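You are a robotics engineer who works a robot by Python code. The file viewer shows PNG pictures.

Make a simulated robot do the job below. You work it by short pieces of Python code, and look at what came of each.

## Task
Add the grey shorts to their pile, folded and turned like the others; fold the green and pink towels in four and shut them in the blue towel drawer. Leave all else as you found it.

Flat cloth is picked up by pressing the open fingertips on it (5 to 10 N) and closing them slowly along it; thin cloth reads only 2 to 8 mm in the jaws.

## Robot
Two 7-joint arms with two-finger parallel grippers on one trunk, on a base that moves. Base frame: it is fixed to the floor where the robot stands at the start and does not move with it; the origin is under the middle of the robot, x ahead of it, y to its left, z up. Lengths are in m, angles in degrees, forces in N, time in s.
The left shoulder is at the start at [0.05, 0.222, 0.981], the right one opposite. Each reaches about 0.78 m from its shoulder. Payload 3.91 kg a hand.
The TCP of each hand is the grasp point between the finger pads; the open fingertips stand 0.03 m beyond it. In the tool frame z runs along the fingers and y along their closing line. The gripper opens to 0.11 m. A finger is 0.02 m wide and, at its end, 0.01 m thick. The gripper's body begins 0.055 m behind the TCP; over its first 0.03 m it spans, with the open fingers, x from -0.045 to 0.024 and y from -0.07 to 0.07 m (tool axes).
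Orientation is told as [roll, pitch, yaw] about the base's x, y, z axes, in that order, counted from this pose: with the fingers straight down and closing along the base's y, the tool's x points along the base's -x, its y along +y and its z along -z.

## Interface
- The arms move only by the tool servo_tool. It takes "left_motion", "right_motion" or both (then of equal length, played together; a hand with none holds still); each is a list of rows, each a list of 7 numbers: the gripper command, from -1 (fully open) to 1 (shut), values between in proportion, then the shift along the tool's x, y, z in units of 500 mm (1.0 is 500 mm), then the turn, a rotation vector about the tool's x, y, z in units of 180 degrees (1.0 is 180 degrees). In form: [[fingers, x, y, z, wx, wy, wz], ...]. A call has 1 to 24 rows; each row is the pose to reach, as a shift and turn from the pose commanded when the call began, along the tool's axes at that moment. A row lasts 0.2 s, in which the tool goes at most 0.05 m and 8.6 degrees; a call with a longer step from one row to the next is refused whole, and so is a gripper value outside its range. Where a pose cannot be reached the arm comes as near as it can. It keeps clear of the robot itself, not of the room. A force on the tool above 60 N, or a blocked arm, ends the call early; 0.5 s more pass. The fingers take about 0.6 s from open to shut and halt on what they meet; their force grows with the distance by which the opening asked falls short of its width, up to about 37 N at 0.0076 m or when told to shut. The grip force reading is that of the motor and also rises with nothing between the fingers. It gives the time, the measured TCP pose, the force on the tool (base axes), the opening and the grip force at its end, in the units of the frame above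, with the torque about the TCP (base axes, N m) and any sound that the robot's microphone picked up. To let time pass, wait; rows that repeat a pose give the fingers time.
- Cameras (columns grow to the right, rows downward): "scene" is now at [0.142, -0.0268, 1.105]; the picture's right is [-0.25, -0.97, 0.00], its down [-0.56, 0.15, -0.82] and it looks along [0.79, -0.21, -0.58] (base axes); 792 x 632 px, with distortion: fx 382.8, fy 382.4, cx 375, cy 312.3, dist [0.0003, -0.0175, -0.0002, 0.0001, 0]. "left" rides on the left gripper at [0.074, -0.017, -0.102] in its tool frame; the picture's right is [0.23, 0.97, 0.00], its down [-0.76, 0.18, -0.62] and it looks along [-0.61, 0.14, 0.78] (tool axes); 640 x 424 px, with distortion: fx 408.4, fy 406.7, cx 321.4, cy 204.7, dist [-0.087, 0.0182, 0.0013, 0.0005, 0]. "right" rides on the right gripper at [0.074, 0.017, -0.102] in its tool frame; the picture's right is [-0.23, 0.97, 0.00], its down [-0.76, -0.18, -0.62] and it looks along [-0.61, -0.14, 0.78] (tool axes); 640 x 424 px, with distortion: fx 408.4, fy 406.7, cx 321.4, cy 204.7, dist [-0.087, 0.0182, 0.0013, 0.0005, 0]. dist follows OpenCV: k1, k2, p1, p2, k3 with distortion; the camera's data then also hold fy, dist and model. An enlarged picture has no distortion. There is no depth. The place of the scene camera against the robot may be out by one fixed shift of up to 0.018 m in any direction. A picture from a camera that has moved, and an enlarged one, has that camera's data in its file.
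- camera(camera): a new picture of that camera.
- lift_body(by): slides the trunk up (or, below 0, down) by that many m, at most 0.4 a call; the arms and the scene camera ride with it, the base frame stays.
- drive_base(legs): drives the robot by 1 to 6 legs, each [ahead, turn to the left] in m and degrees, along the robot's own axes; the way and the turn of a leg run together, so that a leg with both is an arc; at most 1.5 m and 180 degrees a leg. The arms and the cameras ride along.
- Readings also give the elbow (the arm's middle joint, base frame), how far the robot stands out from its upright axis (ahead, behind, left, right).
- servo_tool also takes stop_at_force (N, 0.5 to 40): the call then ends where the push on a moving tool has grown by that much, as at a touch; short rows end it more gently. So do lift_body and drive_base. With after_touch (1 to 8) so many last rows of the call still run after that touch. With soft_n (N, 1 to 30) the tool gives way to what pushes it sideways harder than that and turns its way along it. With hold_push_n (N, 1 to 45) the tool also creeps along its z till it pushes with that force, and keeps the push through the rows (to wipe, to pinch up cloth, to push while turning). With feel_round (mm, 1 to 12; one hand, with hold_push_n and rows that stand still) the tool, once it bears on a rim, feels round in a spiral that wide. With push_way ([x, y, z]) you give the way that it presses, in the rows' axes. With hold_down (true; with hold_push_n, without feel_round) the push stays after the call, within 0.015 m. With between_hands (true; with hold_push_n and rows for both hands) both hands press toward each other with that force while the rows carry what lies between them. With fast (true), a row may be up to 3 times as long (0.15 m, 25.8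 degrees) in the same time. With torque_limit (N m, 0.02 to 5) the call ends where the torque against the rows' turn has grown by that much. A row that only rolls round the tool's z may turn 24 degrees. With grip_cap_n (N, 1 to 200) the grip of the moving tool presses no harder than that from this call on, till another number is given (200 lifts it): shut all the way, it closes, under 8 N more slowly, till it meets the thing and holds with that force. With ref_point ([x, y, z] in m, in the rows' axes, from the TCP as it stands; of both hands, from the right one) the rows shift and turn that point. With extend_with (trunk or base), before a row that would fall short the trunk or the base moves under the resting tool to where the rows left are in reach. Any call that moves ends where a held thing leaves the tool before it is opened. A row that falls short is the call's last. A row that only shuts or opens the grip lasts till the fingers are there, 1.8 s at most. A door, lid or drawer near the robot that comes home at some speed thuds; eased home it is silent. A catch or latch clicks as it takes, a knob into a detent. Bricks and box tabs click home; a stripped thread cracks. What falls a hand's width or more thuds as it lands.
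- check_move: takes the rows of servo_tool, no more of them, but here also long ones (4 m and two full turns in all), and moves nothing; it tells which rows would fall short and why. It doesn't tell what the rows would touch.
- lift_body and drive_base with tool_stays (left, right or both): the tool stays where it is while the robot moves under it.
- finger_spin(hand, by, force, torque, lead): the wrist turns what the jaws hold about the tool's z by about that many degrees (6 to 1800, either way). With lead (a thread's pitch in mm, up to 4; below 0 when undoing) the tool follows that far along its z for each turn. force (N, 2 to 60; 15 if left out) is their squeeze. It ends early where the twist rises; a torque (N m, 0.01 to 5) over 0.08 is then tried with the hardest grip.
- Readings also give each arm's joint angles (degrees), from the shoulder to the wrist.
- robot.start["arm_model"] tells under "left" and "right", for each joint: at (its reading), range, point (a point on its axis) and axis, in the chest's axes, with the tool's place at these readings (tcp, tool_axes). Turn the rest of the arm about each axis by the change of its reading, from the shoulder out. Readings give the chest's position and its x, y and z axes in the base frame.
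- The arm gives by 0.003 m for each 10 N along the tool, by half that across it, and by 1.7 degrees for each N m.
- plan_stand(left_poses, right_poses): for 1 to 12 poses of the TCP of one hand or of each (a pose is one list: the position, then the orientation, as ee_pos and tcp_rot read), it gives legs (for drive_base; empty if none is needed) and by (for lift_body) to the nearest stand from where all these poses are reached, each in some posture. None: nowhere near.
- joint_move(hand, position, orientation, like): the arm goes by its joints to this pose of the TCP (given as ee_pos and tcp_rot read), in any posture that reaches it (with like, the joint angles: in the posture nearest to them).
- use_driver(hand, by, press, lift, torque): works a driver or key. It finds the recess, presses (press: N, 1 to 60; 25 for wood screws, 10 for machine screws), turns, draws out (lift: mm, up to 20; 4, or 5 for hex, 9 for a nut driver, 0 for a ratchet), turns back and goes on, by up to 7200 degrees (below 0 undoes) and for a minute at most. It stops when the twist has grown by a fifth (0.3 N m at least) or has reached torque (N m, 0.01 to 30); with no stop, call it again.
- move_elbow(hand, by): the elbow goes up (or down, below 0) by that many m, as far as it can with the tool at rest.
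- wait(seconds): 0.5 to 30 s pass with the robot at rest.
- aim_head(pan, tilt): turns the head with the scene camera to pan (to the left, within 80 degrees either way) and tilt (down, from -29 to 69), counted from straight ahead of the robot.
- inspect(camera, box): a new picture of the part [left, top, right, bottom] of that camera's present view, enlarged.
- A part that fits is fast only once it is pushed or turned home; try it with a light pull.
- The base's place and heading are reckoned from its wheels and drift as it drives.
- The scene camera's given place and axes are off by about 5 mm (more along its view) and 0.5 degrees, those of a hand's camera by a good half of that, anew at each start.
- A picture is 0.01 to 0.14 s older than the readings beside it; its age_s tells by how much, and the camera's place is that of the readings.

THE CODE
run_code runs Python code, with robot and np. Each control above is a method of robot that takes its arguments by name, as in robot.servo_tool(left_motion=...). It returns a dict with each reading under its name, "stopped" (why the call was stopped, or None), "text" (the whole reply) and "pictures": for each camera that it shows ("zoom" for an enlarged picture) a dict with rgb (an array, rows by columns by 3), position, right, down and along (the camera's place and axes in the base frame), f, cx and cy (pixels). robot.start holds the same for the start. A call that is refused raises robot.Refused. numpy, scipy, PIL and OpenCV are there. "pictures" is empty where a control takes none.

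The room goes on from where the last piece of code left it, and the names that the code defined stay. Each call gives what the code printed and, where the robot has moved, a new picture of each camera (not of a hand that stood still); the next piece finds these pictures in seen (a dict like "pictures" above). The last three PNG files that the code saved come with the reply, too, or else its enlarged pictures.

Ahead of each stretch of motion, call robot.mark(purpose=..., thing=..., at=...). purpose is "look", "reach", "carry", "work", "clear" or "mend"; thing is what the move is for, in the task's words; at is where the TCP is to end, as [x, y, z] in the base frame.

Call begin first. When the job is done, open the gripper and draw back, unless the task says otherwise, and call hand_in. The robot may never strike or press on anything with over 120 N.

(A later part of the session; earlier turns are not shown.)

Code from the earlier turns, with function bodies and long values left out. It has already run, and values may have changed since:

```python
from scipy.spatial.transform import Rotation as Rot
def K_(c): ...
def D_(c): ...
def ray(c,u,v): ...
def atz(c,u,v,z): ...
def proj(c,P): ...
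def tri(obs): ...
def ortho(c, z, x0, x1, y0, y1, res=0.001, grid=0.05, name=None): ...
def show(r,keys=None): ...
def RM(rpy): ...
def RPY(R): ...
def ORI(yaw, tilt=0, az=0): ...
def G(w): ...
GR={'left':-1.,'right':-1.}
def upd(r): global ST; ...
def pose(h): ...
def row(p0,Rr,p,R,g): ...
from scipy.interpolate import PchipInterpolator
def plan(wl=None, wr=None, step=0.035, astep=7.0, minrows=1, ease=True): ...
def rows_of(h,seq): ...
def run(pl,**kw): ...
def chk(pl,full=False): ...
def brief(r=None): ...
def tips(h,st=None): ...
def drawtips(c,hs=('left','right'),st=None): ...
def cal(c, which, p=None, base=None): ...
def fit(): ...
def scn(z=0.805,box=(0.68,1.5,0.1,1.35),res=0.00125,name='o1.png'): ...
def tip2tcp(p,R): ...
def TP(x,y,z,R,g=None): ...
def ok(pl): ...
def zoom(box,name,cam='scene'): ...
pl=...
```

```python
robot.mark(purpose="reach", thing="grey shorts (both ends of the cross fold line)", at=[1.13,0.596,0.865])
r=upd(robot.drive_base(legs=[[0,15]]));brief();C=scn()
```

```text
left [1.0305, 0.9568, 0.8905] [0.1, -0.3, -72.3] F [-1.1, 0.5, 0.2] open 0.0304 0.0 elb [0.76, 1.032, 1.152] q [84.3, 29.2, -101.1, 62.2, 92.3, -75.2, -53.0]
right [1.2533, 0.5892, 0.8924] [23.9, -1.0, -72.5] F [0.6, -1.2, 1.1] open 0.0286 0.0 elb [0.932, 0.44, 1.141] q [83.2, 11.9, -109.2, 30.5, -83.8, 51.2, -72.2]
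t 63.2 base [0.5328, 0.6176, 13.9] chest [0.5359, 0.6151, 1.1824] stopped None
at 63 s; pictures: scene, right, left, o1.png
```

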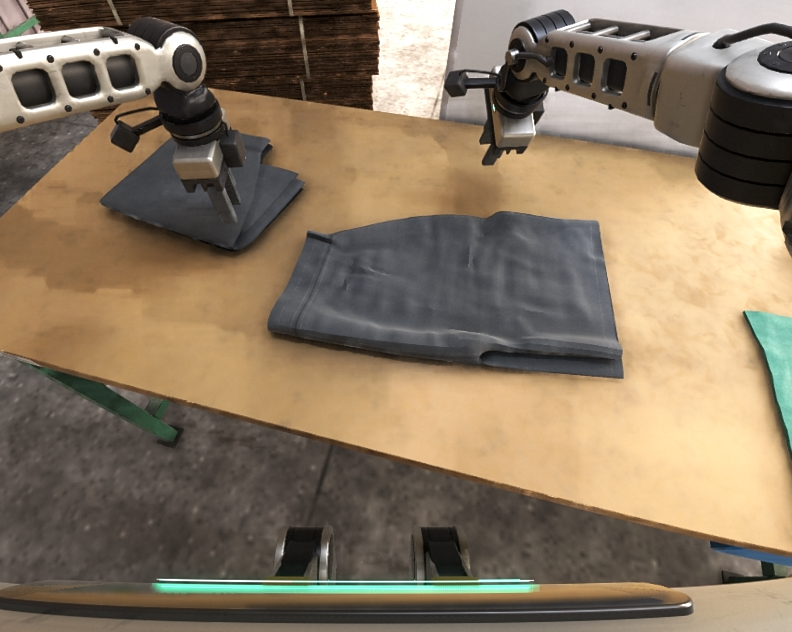

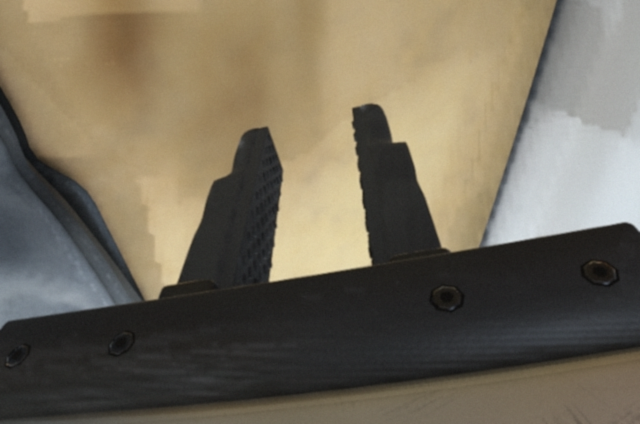

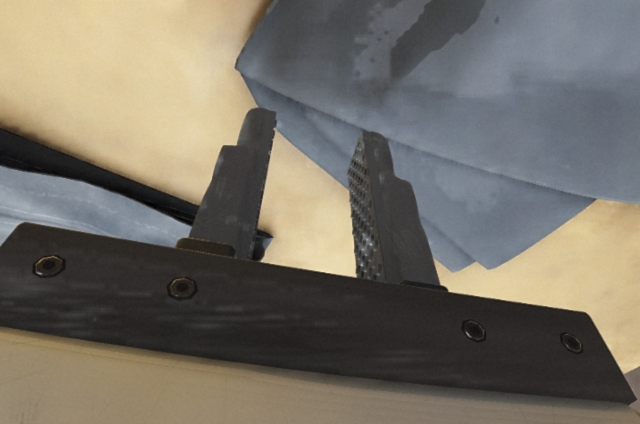

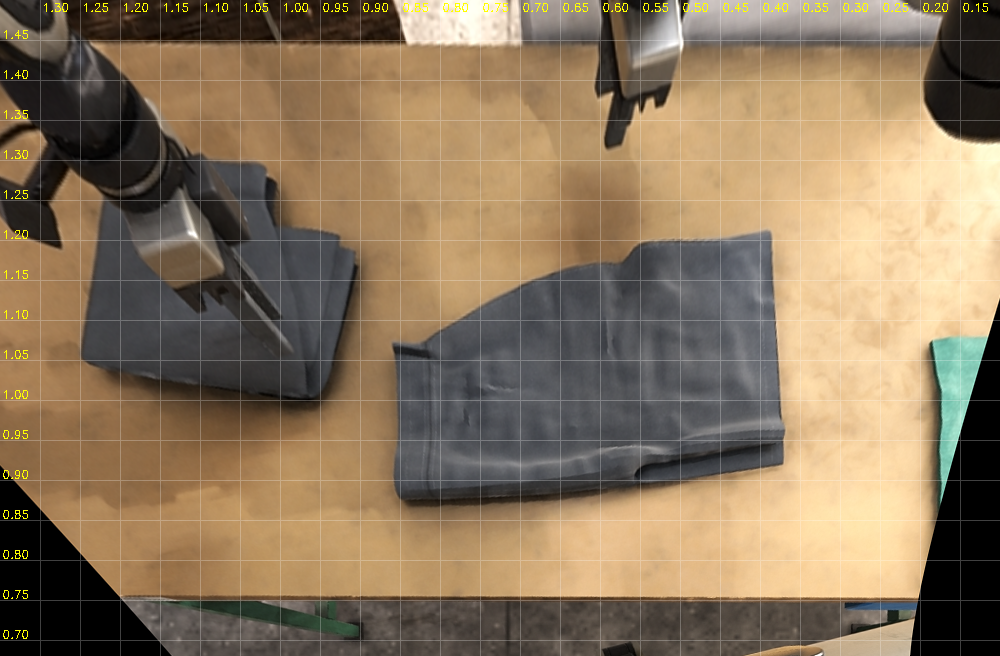

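```python
robot.mark(purpose="reach", thing="grey shorts (both ends of the cross fold line)", at=[1.13,0.598,0.855])
pl=plan([TP(0.965,0.78,0.885,ORI(-38),G(0.05)),TP(0.941,0.61,0.865,ORI(0),G(0.064)),TP(0.94,0.589,0.832,ORI(3),G(0.064))],
        [TP(1.20,0.595,0.875,ORI(-122,12),G(0.05)),TP(1.138,0.598,0.86,ORI(-172,1),G(0.064)),TP(1.13,0.598,0.832,ORI(-177),G(0.064))],step=0.04)
if ok(pl):
    r=run(pl);brief()
```

```text
17 rows; every row is in reach
left [0.9391, 0.5889, 0.8621] [0.2, 0.2, 2.9] F [-1.8, 0.7, 0.0] open 0.0644 0.1 elb [0.824, 0.842, 1.126] q [80.0, -10.2, -103.9, 71.3, 84.5, -75.8, 72.4]
right [1.1296, 0.5985, 0.8624] [0.1, -0.1, -177.1] F [-0.2, 0.0, 0.6] open 0.0636 0.1 elb [0.935, 0.412, 1.154] q [86.3, 17.3, -113.5, 52.9, -77.6, 68.5, 45.0]
t 67.1 base [0.5328, 0.6177, 13.9] chest [0.5355, 0.6155, 1.181] stopped None
at 67 s; pictures: scene, right, left
```

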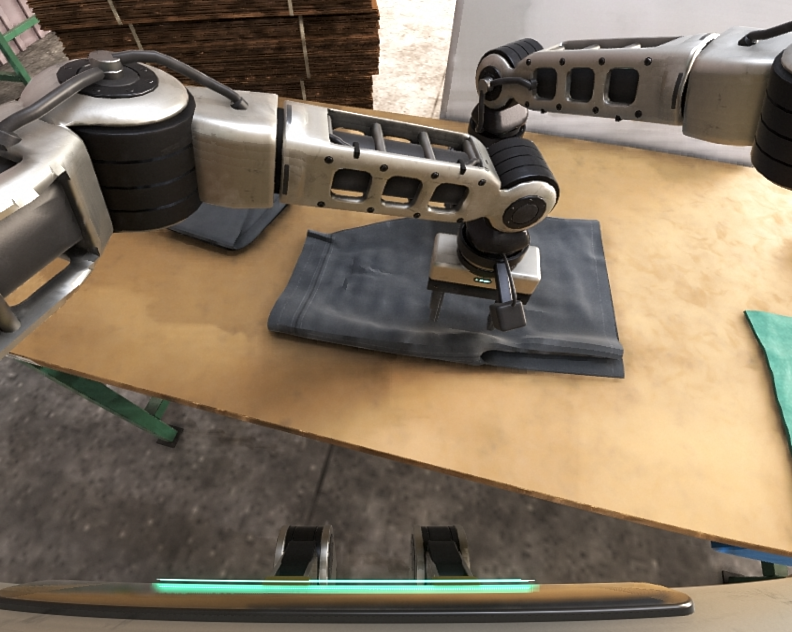

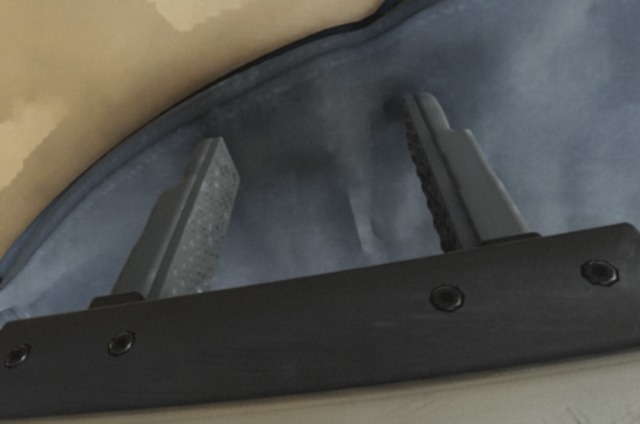

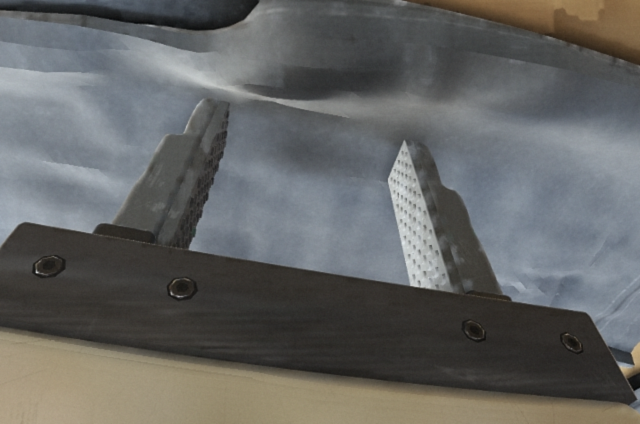

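```python
def pinch(hands,w0,down,push=8,dw=0.007):
    g=G(w0)
    ds=[down*0.45,down*0.8,down,down,down,down]
    rows=[[g,0,0,d/0.5,0,0,0] for d in ds]
    r=upd(robot.servo_tool(**{h+'_motion':rows for h in hands},hold_push_n=push))
    for h in hands: print('pressed',h,r[h+'_ee_pos'],r[h+'_wrist_force'])
    ws=list(np.linspace(w0,0.016,max(2,int(round((w0-0.016)/dw))+1))[1:])+[0,0]
    rows=[[G(w),0,0,0,0,0,0] for w in ws]
    r=upd(robot.servo_tool(**{h+'_motion':rows for h in hands},hold_push_n=push))
    for h in hands: GR[h]=1.
    brief();return r
robot.mark(purpose="reach", thing="grey shorts (pinch the cross fold line)", at=[1.13,0.598,0.836])
r=pinch(['left','right'],0.064,0.021,push=9)
```

```text
pressed left [0.9395, 0.5891, 0.8345] [0.5, 2.0, 8.6]
pressed right [1.1295, 0.5984, 0.8344] [-2.2, -1.8, 8.4]
left [0.9398, 0.5886, 0.8351] [-0.5, -0.3, 2.9] F [-0.9, -0.3, 9.5] open 0.007 23.8 elb [0.82, 0.8389, 1.109] q [76.6, -10.7, -105.3, 68.7, 82.0, -73.0, 71.3]
right [1.1299, 0.599, 0.8341] [-0.1, 0.2, -177.1] F [-0.4, -1.1, 9.1] open 0.0111 36.7 elb [0.932, 0.421, 1.135] q [82.6, 15.5, -113.5, 48.8, -78.2, 66.1, 43.3]
t 72.3 base [0.5328, 0.6177, 13.9] chest [0.5344, 0.6155, 1.181] stopped None
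at 72 s; pictures: scene, right, left
```

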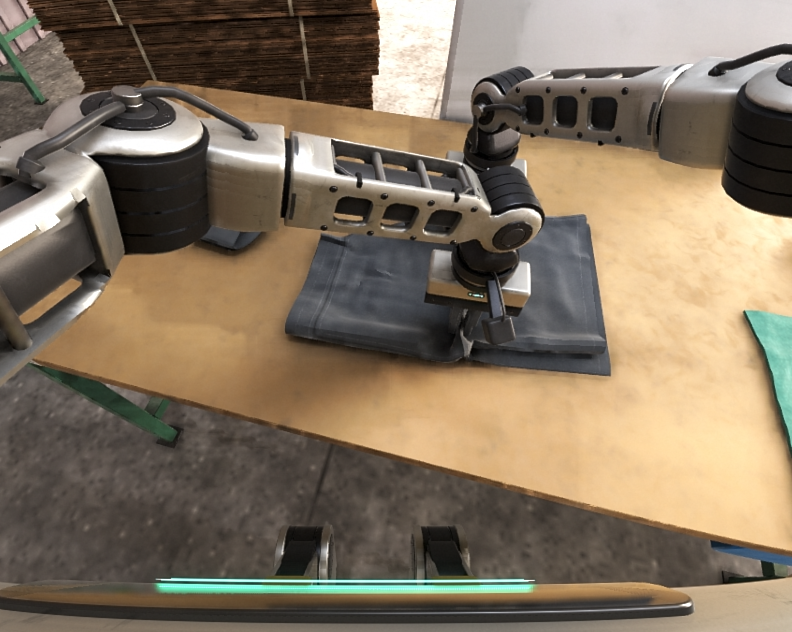

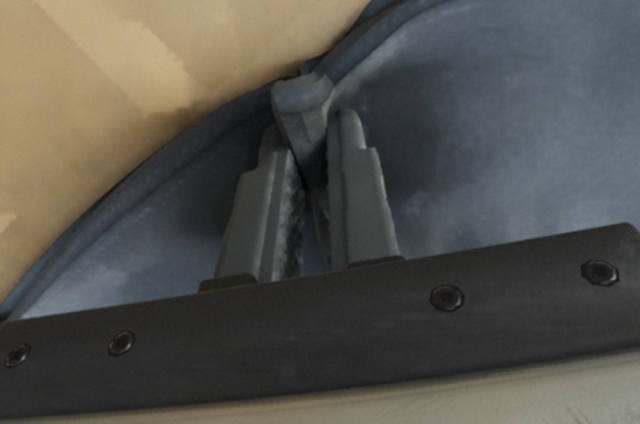

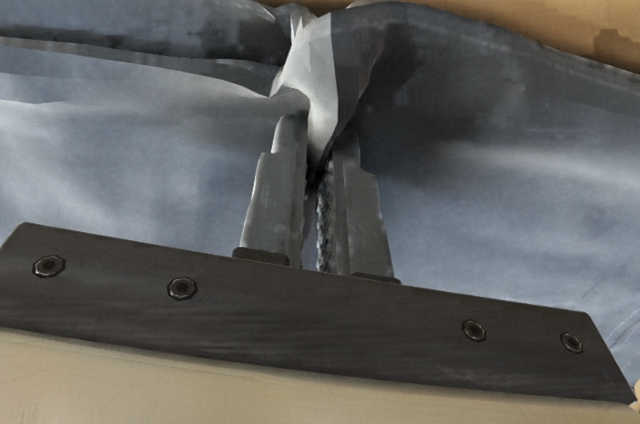

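```python
robot.mark(purpose="work", thing="fold the grey shorts across by lifting the fold line", at=[1.13,0.598,0.95])
pl=plan([TP(0.94,0.589,0.92,ORI(3),1)],[TP(1.13,0.598,0.92,ORI(-177),1)],step=0.018)
r=run(pl);brief()
Z1=zoom([330,230,600,400],'z1.png')
```

```text
left [0.9407, 0.5895, 0.9464] [0.3, 0.2, 2.9] F [-0.2, 2.2, -1.1] open 0.0068 23.0 elb [0.829, 0.852, 1.17] q [88.1, -8.4, -96.7, 76.2, 89.8, -83.7, 73.7]
right [1.1298, 0.5973, 0.9459] [-0.1, -0.1, -177.1] F [-1.4, -0.9, -2.1] open 0.0109 37.5 elb [0.935, 0.394, 1.2] q [95.0, 20.9, -110.9, 59.5, -75.8, 76.2, 47.1]
t 74.4 base [0.5328, 0.6177, 13.9] chest [0.5357, 0.6156, 1.1822] stopped None
at 75 s; pictures: scene, right, left, z1.png
```

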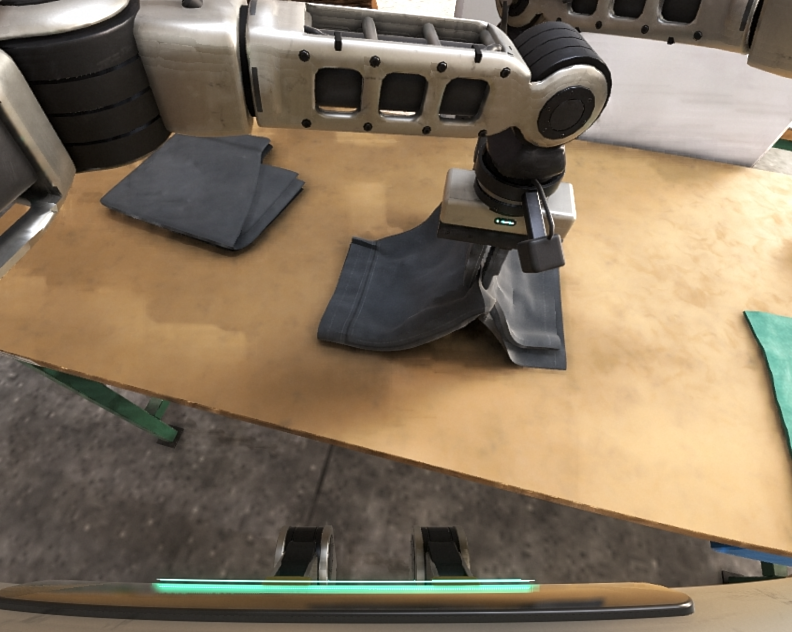

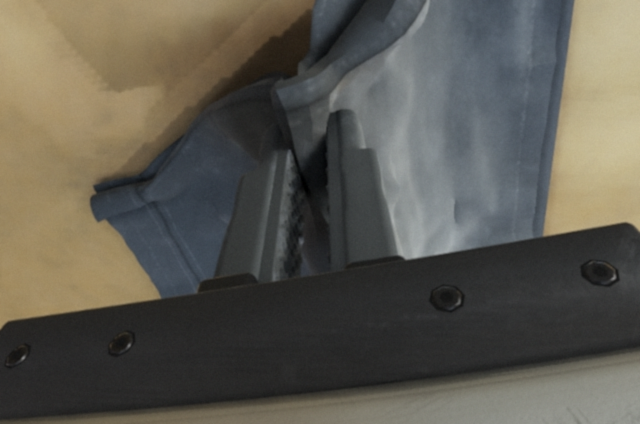

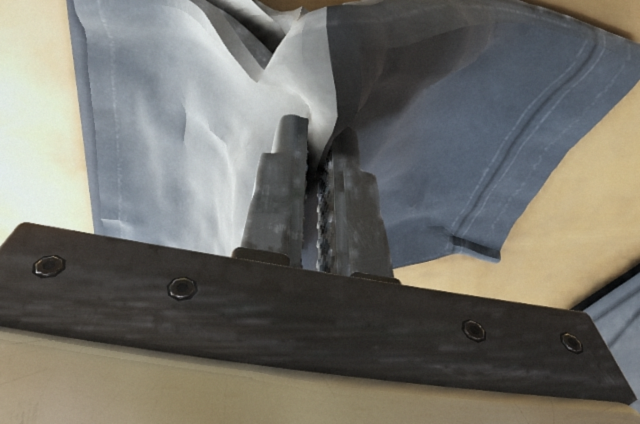

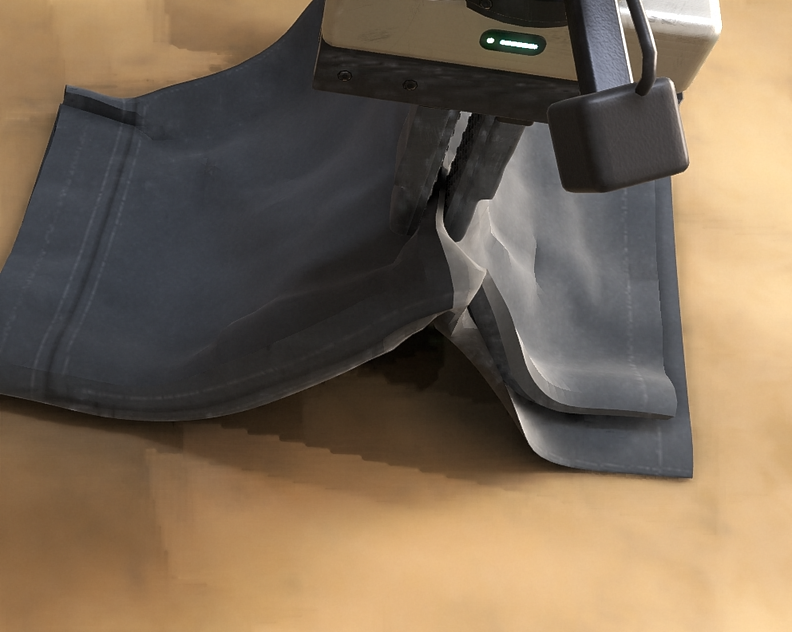

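```python
def pairpath(keys,half,yl,yr,step=0.035,astep=6.5):
    # keys: (cx,cy,tipz,phi,tilt); phi = heading of the line left->right tip; yl,yr = hand yaw minus phi; lean toward phi+90
    K=np.array(keys,float);d=np.diff(K,axis=0)
    seg=np.maximum.reduce([np.linalg.norm(d[:,:3],axis=1)/step,np.hypot(d[:,3],d[:,4])/astep,np.full(len(d),0.3)])
    T=np.r_[0,np.cumsum(seg)];N=int(np.ceil(T[-1]))+2
    while True:
        v=np.minimum(1,np.minimum(np.arange(N)+1,N-np.arange(N))/2.5);t=np.r_[0,np.cumsum(v)]/v.sum()*T[-1]
        Q=PchipInterpolator(T,K)(t);out={'left':[],'right':[]}
        for cx,cy,z,phi,tl in Q:
            u=np.array([np.cos(np.radians(phi)),np.sin(np.radians(phi)),0])
            for h,s,y in(('left',-1,yl),('right',1,yr)):
                R=ORI(phi+y,tl,phi+90);out[h].append((tip2tcp(np.array([cx,cy,z])+s*half*u,R),R,1.))
        good=all(np.linalg.norm(a[0]-b[0])<0.048 and np.degrees(Rot.from_matrix(a[1].T@b[1]).magnitude())<8.3 for s in out.values() for a,b in zip(s,s[1:]))
        if good: return {h:s[1:] for h,s in out.items()}
        N+=1
robot.mark(purpose="carry", thing="folded grey shorts to their pile", at=[0.99,0.63,1.15])
pl=pairpath([(1.035,0.5935,0.917,2.7,0),(1.035,0.595,1.04,2,0),(1.02,0.64,1.10,-25,0),(0.975,0.725,1.11,-76,0)],0.0952,0.3,-179.7,step=0.03)
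if ok(pl):
    r=run(pl);brief()
```

```text
19 rows; every row is in reach
left [0.9517, 0.8164, 1.1406] [-0.1, 0.1, -75.5] F [-1.4, -0.5, -1.9] open 0.0065 22.6 elb [0.757, 1.019, 1.266] q [107.6, 26.7, -86.1, 88.4, 105.7, -102.1, -25.5]
right [0.9984, 0.6334, 1.1395] [0.1, 0.2, 104.6] F [-0.9, -0.3, -0.5] open 0.007 25.0 elb [0.889, 0.367, 1.335] q [124.8, 24.1, -110.7, 88.1, -58.5, 87.0, 146.7]
t 78.8 base [0.5328, 0.6177, 13.9] chest [0.5358, 0.6156, 1.1815] stopped None
at 79 s; pictures: scene, right, left
```

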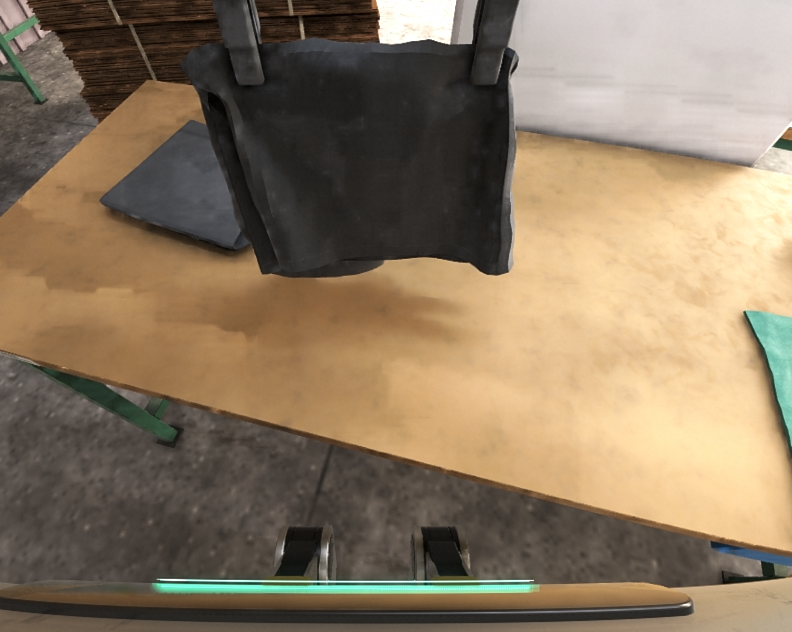

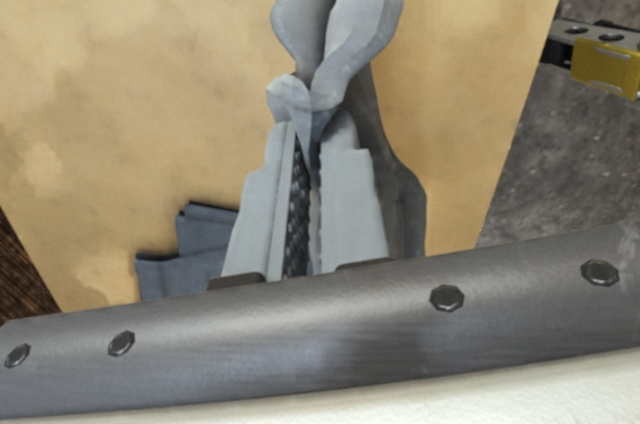

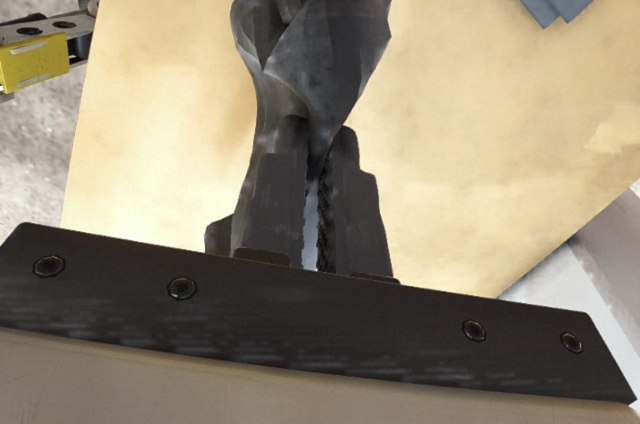

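```python
def atplane(c,u,v,p,n):
    d=ray(c,u,v);o=np.array(c['position']);n=np.array(n,float);return o+d*((np.array(p)-o)@n)/(d@n)
C=cal(seen['scene'],'scene');n=[np.cos(np.radians(14)),np.sin(np.radians(14)),0]
for p in[(380,258),(320,277),(500,274),(262,273),(184,58),(518,55),(380,42)]: print(p,atplane(C,*p,[0.975,0.725,1],n))
robot.mark(purpose="carry", thing="folded grey shorts to their pile", at=[1.0,0.95,1.14])
r=upd(robot.drive_base(legs=[[-0.14,0],[0,74],[0.45,0],[0.08,-93],[0.075,0]]));brief();C=scn(0.83,(0.68,1.5,0.5,1.5),0.001)
```

```text
(380, 258) [0.9779 0.7134 0.8816]
(320, 277) [0.9574 0.7956 0.8405]
(500, 274) [1.0186 0.55   0.847 ]
(262, 273) [0.9381 0.8732 0.8498]
(184, 58) [0.9397 0.8666 1.1256]
(518, 55) [1.0037 0.6099 1.1268]
(380, 42) [0.9774 0.7155 1.1357]
left [1.017, 1.1236, 1.1398] [-0.2, 0.1, -94.6] F [-1.0, -0.7, -2.2] open 0.0065 21.1 elb [0.899, 1.379, 1.265] q [107.4, 26.7, -85.9, 88.5, 105.6, -102.2, -25.3]
right [1.0015, 0.9352, 1.139] [0.2, 0.1, 85.0] F [-0.8, 0.7, -0.3] open 0.0061 22.3 elb [0.81, 0.719, 1.335] q [124.7, 24.1, -110.6, 88.0, -58.5, 87.0, 146.9]
t 90.7 base [0.5592, 1.0707, -5.2] chest [0.5586, 1.0706, 1.1815] stopped None
at 91 s; pictures: scene, right, left, o1.png
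```

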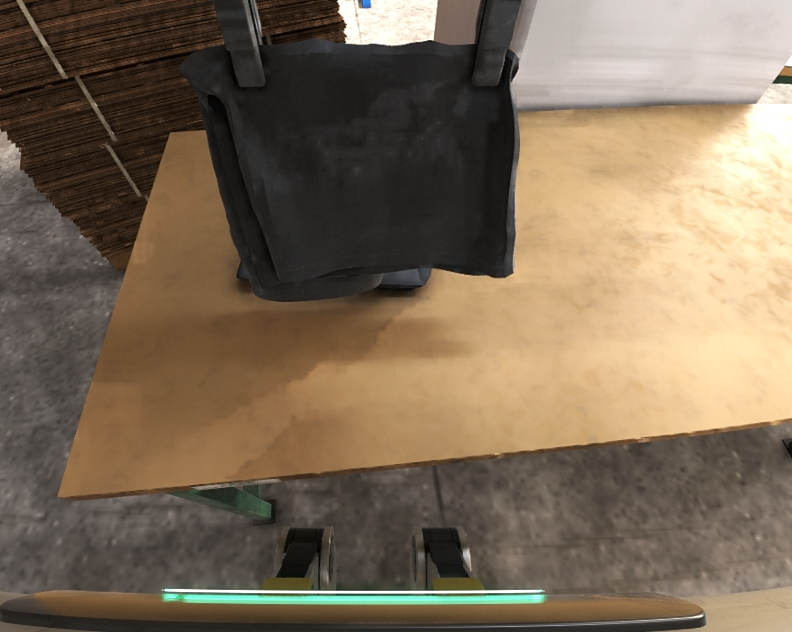

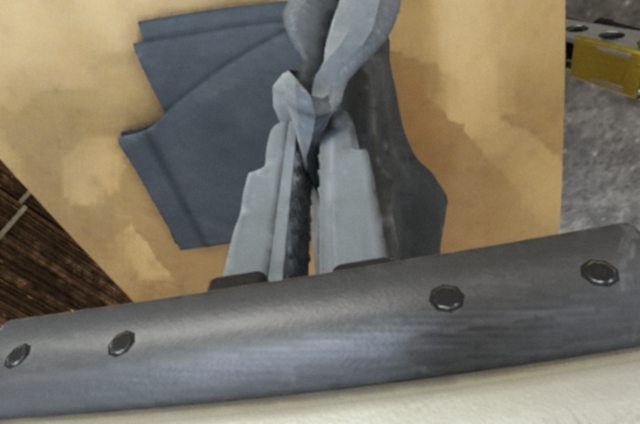

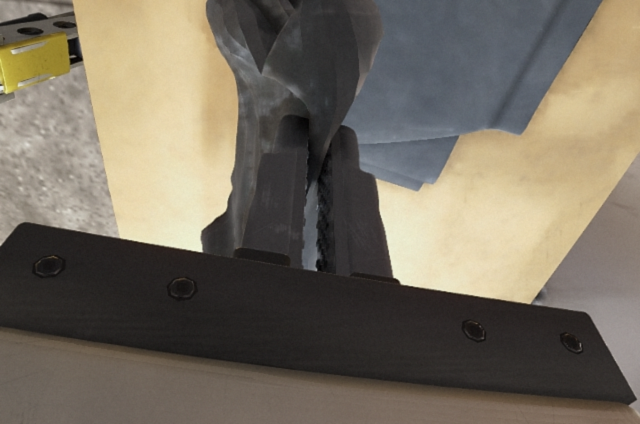

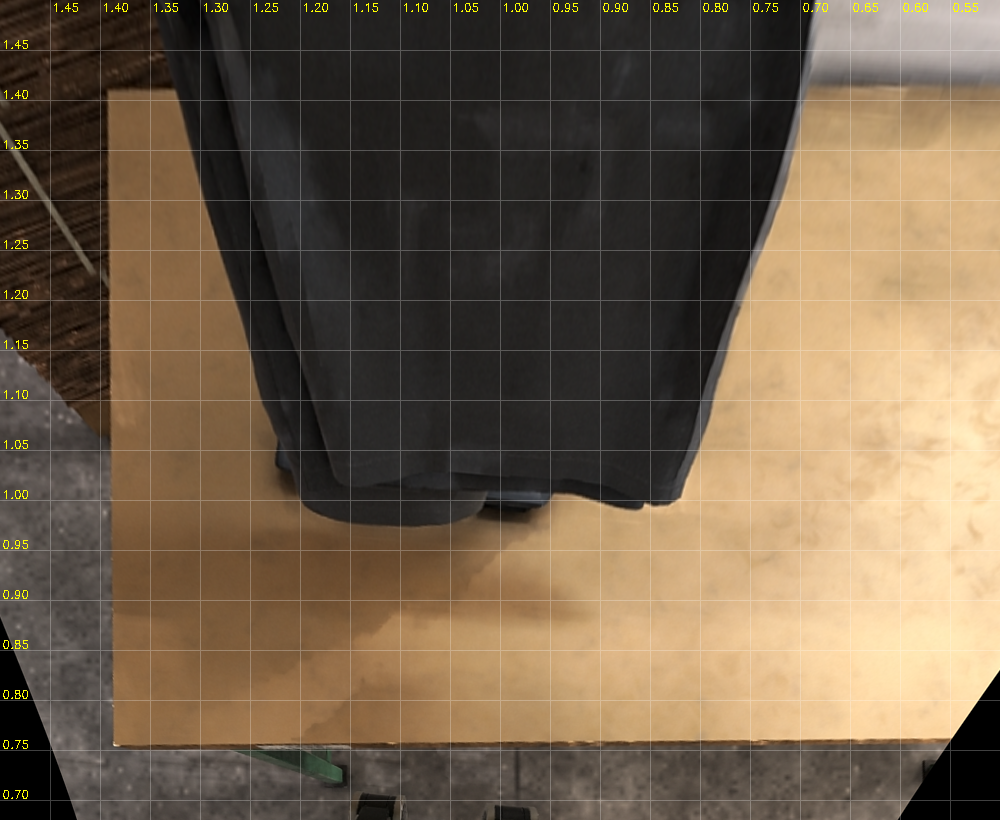

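```python
Lc=cal(robot.camera(camera='left')['pictures']['left'],'left');Rc=cal(robot.camera(camera='right')['pictures']['right'],'right')
print('waist right',tri([(Lc,522,134),(Rc,120,136)]))
print('hem top',tri([(Lc,436,182),(Rc,135,44)]))
print('hem 2',tri([(Lc,418,191),(Rc,139,22)]))
print('waist left',atz(Rc,181,248,0.832))
print('near left',atz(C,237,277,0.826),'near right',atz(C,428,283,0.822))
Z1=zoom([210,220,450,330],'z1.png')
ortho(Rc,0.83,0.85,1.4,0.8,1.35,res=0.001,grid=0.05,name='o2.png');
ortho(Lc,0.83,0.85,1.4,0.8,1.35,res=0.001,grid=0.05,name='o3.png');
```

```text
waist right (array([1.2741, 1.0094, 0.8193]), [0.002320730766974423, 0.0023207307669742923])
hem top (array([1.1968, 0.9231, 0.8159]), [0.0011956091585917045, 0.0011956091585913424])
hem 2 (array([1.179 , 0.9054, 0.8165]), [7.544837440866107e-05, 7.544837440859167e-05])
waist left [1.2861 1.1845 0.832 ]
near left [1.0378 1.2249 0.826 ] near right [1.0042 0.9471 0.822 ]
at 94 s; pictures: z1.png, o2.png, o3.png
```

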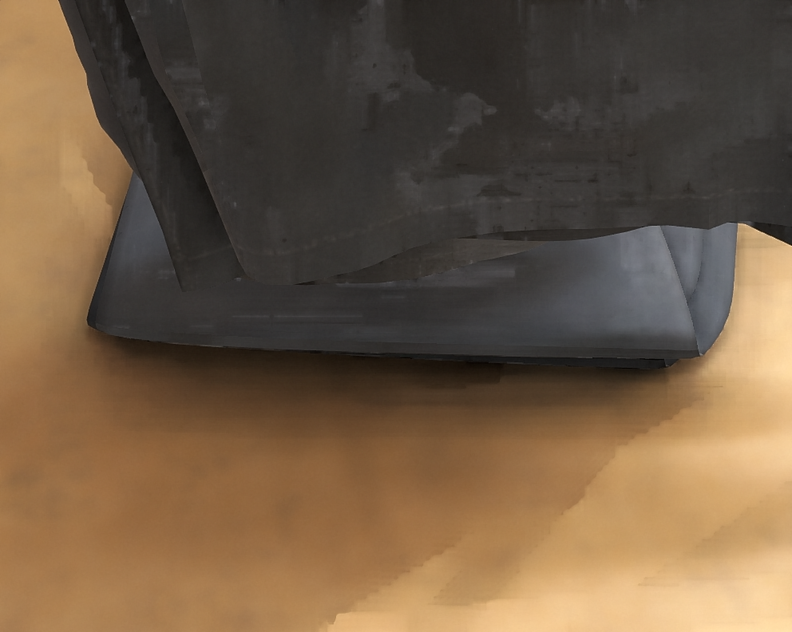

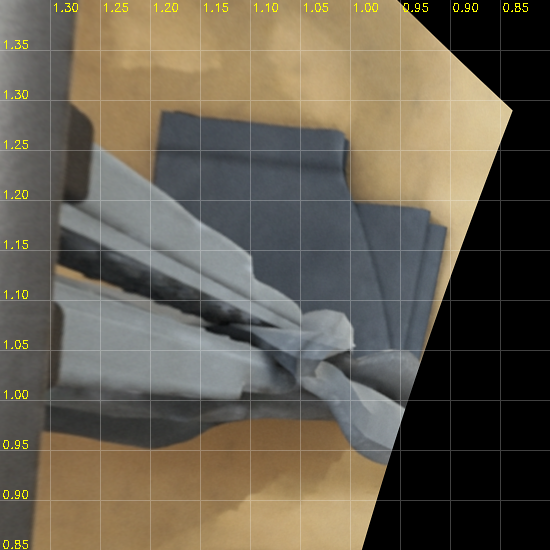

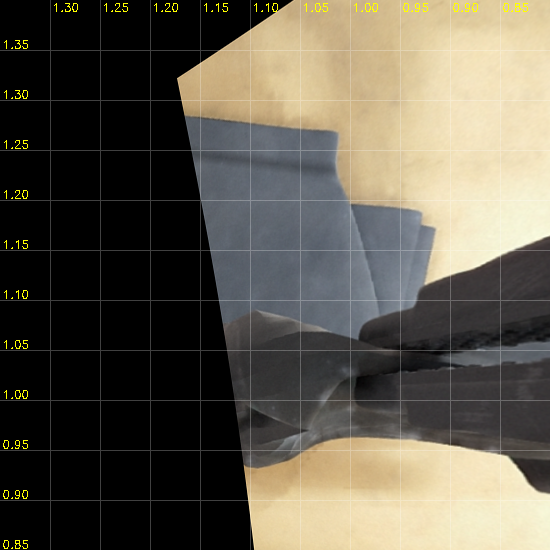

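```python
ah=np.array([np.cos(np.radians(-7.5)),np.sin(np.radians(-7.5))]);c0=np.array([1.021,1.082])
def key(s,z,t): return (*(c0+ah*s),z,-97.5,t)
pl_,pr_=pose('left')[0],pose('right')[0];mid=(pl_+pr_)/2;phi0=np.degrees(np.arctan2(*(pr_-pl_)[[1,0]]));print(phi0,np.linalg.norm(pr_-pl_))
robot.mark(purpose="carry", thing="folded grey shorts onto their pile", at=[1.2,0.96,1.05])
pl=pairpath([(mid[0],mid[1],1.11,phi0,0),key(0.13,1.125,22),key(0.265,1.10,46),key(0.278,1.078,48),key(0.232,1.05,48),key(0.185,1.015,50)],0.0948,0.2,-180.2,step=0.024)
if ok(pl):
    r=run(pl);brief()
```

```text
-94.70323233348954 0.189038223648023
20 rows; every row is in reach
left [1.1935, 1.155, 1.0346] [49.9, -0.1, -97.6] F [2.8, -0.3, -1.4] open 0.0063 21.5 elb [0.897, 1.417, 1.189] q [92.2, 35.0, -97.7, 91.8, 45.2, -58.8, -19.6]
right [1.1688, 0.967, 1.0352] [-49.8, -0.4, 82.1] F [2.2, -0.3, 3.0] open 0.0054 36.9 elb [0.869, 0.746, 1.195] q [93.2, 17.9, -99.0, 84.6, -136.0, 68.7, 172.4]
t 98.1 base [0.5596, 1.0707, -5.2] chest [0.5584, 1.0706, 1.1819] stopped None
at 98 s; pictures: scene, right, left
```

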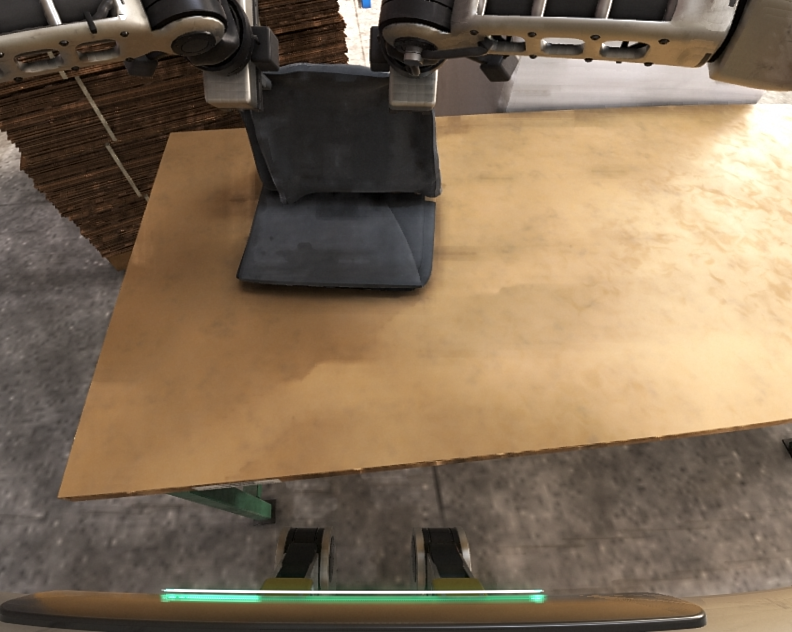

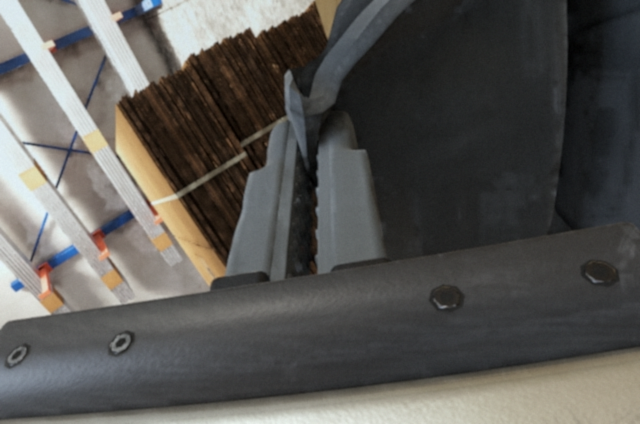

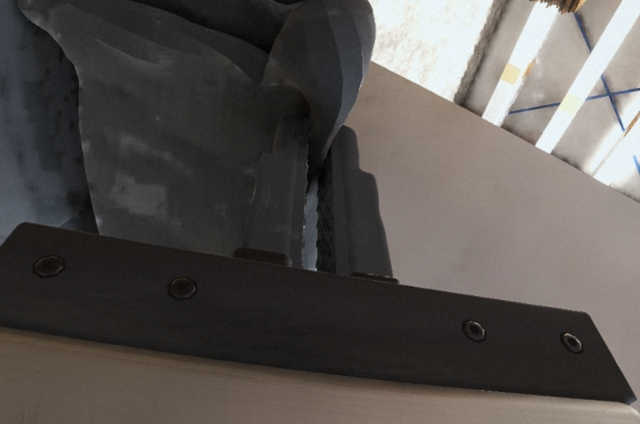

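```python
Z1=zoom([235,120,455,260],'z1.png');Z2=zoom([240,150,340,230],'z2.png')
C=cal(robot.camera(camera='scene')['pictures']['scene'],'scene')
for p in[(283,202),(350,192),(440,195)]: print(atz(C,*p,0.828))
```

```text
[1.1906 1.1632 0.828 ]
[1.2049 1.0497 0.828 ]
[1.1831 0.8974 0.828 ]
at 99 s; pictures: z1.png, z2.png
```

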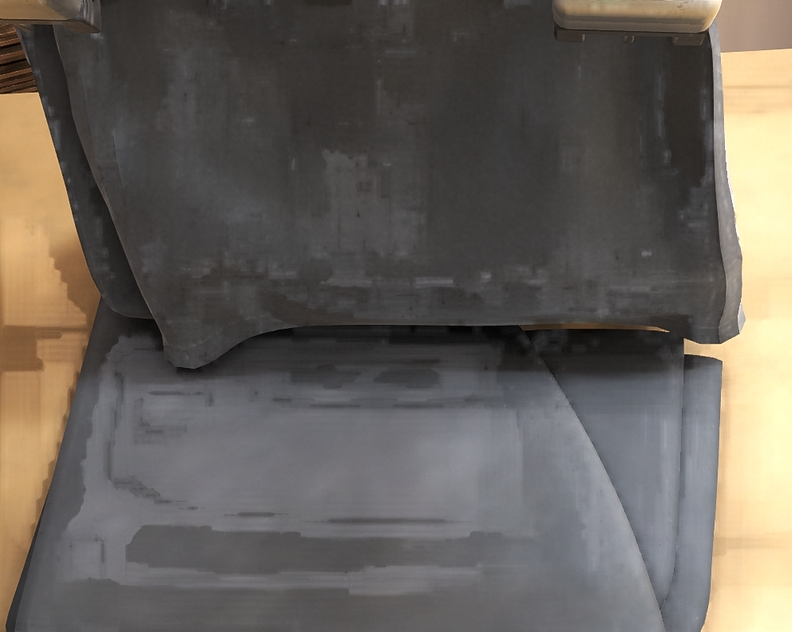

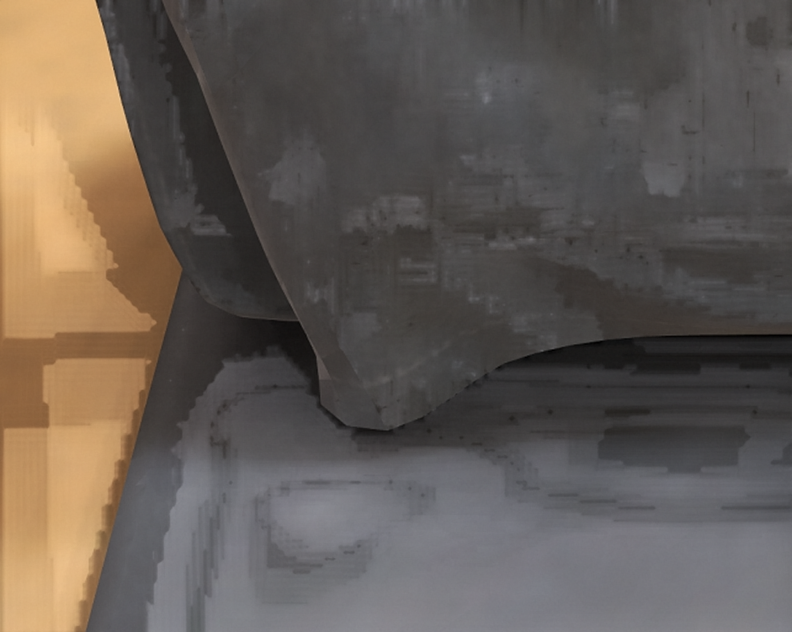

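```python
robot.mark(purpose="carry", thing="folded grey shorts onto their pile", at=[1.09,0.975,0.93])
pl=pairpath([key(0.185,1.015,50),key(0.208,1.028,48),key(0.24,1.024,48),key(0.215,1.006,48),key(0.17,0.972,50),key(0.115,0.92,52)],0.0948,0.2,-180.2,step=0.02)
if ok(pl):
    r=run(pl);brief()
```

```text
14 rows; every row is in reach
left [1.1244, 1.1634, 0.9382] [52.0, -0.3, -97.0] F [3.0, -0.1, 1.2] open 0.0063 21.6 elb [0.88, 1.442, 1.138] q [80.6, 40.1, -102.8, 106.0, 22.4, -61.9, -0.8]
right [1.1007, 0.975, 0.9384] [-51.8, 0.3, 82.8] F [3.0, 0.2, 3.9] open 0.0054 37.2 elb [0.838, 0.73, 1.068] q [66.0, 21.7, -85.0, 98.1, -163.9, 79.8, 172.7]
t 102.8 base [0.5596, 1.0707, -5.2] chest [0.5583, 1.0706, 1.182] stopped None
at 103 s; pictures: scene, right, left
```

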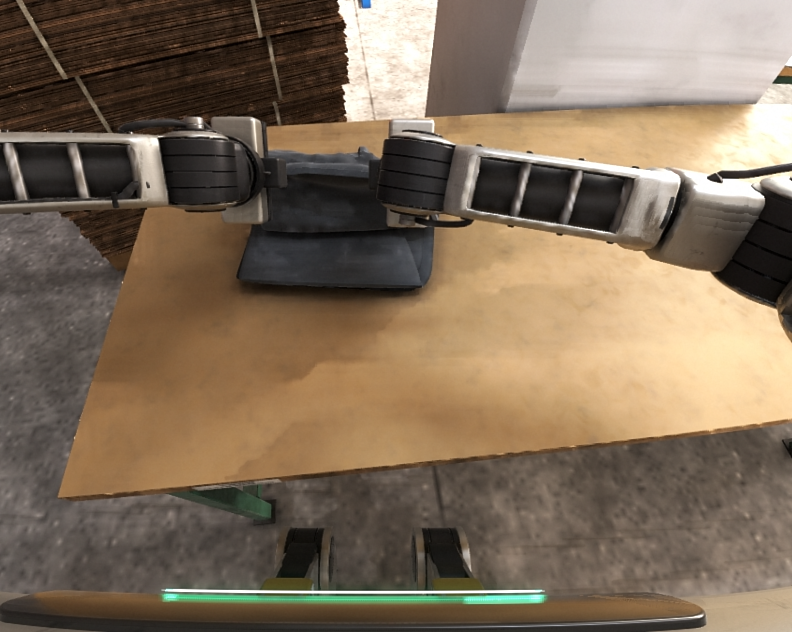

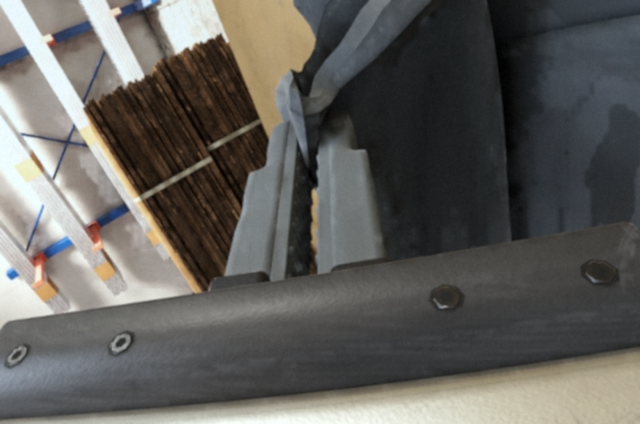

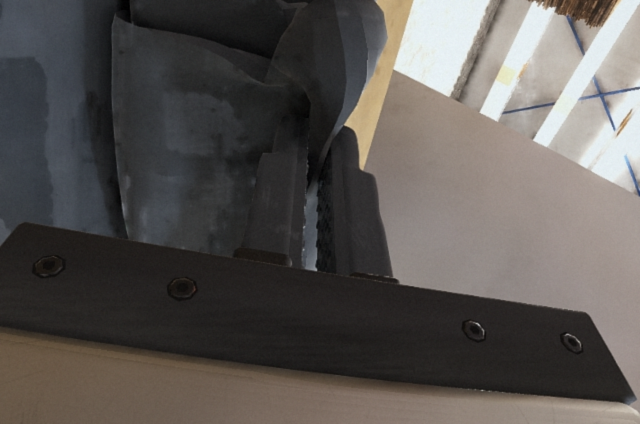

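```python
for t in (52,48,44,40):
    pl=pairpath([key(0.115,0.92,52),key(0.065,0.875,(52+t)/2),key(0.026,0.846,t)],0.0948,0.2,-180.2,step=0.016)
    if ok(pl): break
print(t)
robot.mark(purpose="carry", thing="folded grey shorts onto their pile", at=[1.012,0.987,0.866])
r=run(pl);brief();C=scn(0.835,(0.85,1.45,0.75,1.4),0.001)
```

```text
10 rows; right hand would fall short: row 1, 2, 3, 4, 5, 6, 7, 8, 9, 10 (row 1: joint 5, 7 at its end (1 is at the shoulder); short by 0.008 m and 1.0 degrees; another posture of the arm reaches the last pose; with extend_with the robot looks for a place from which the rows are in reach)
10 rows; right hand would fall short: row 1, 2, 3, 4, 5, 6, 7, 8, 9, 10 (row 1: joint 5, 7 at its end (1 is at the shoulder); short by 0.008 m and 1.0 degrees; another posture of the arm reaches the last pose; with extend_with the robot looks for a place from which the rows are in reach)
10 rows; right hand would fall short: row 1, 2, 3, 4, 5, 6, 7, 8, 9, 10 (row 1: joint 5, 7 at its end (1 is at the shoulder); short by 0.008 m and 1.0 degrees; another posture of the arm reaches the last pose; with extend_with the robot looks for a place from which the rows are in reach)
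10 rows; right hand would fall short: row 1, 2, 3, 4, 5, 6, 7, 8, 9 (row 1: joint 5, 7 at its end (1 is at the shoulder); short by 0.008 m and 1.0 degrees; another posture of the arm reaches the last pose; with extend_with the robot looks for a place from which the rows are in reach)
40
left [1.1205, 1.1646, 0.9352] [51.9, 0.1, -97.6] F [2.4, -0.3, 0.2] open 0.0063 21.5 elb [0.879, 1.443, 1.137] q [80.3, 40.5, -103.2, 106.7, 21.8, -61.9, -1.0]
right [1.1008, 0.9753, 0.9386] [-51.8, 0.3, 82.8] F [2.9, 0.5, 3.8] open 0.0054 37.2 elb [0.838, 0.73, 1.068] q [66.0, 21.7, -85.0, 98.1, -163.8, 79.8, 172.7]
t 103.2 base [0.5596, 1.0707, -5.2] chest [0.5583, 1.0707, 1.182] stopped None
>> right hand out of reach, approached as far as the arm can: row 1 (row 1: joint 5, 7 at its end (1 is at the shoulder); short by 0.008 m and 1.0 degrees)
at 103 s; pictures: scene, left, o1.png
```

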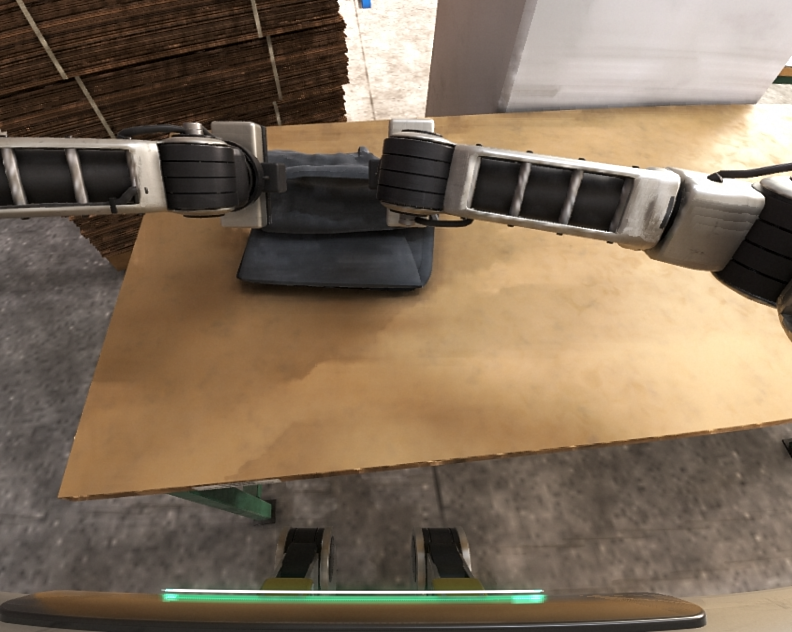

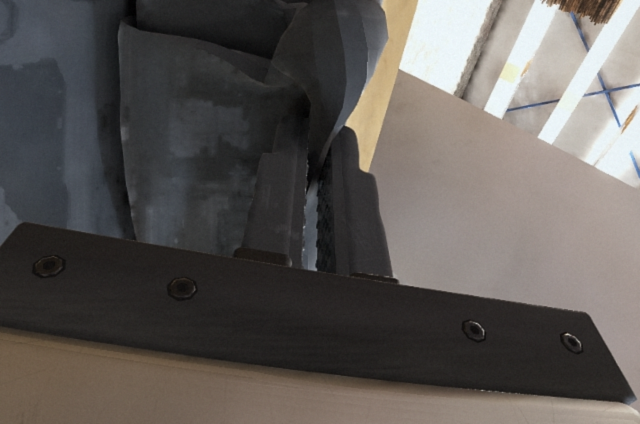

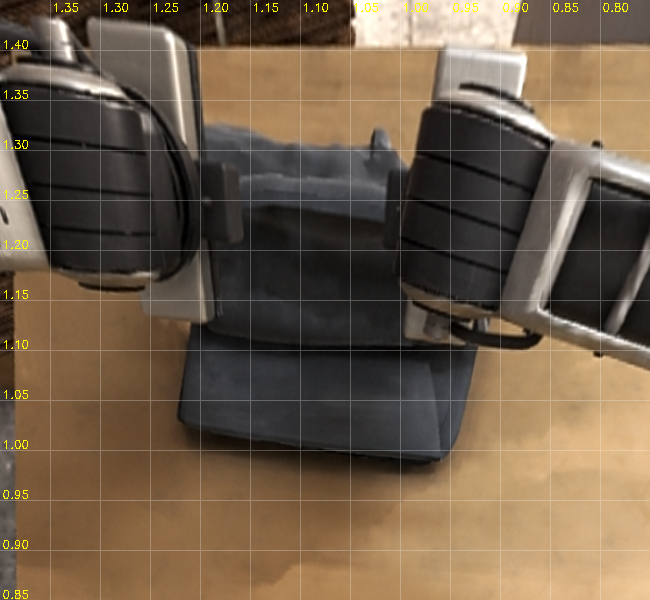

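```python
robot.mark(purpose="carry", thing="folded grey shorts onto their pile", at=[1.012,0.985,0.872])
r=upd(robot.lift_body(by=-0.045))
r=upd(robot.drive_base(legs=[[-0.088,0]]))
brief();C=scn(0.835,(0.85,1.45,0.75,1.4),0.001)
```

```text
left [1.0314, 1.1725, 0.8902] [52.0, 0.1, -97.6] F [1.9, -0.8, -0.5] open 0.0063 22.4 elb [0.791, 1.452, 1.093] q [80.9, 40.5, -103.7, 107.0, 22.0, -61.9, -0.7]
right [1.0115, 0.9833, 0.8941] [-51.8, 0.3, 82.8] F [1.0, 0.9, 2.6] open 0.0054 36.7 elb [0.749, 0.738, 1.022] q [66.1, 21.7, -84.9, 98.3, -163.7, 80.0, 172.6]
t 105.8 base [0.4719, 1.0784, -5.4] chest [0.4695, 1.0792, 1.1356] stopped None
at 106 s; pictures: scene, right, left, o1.png
```

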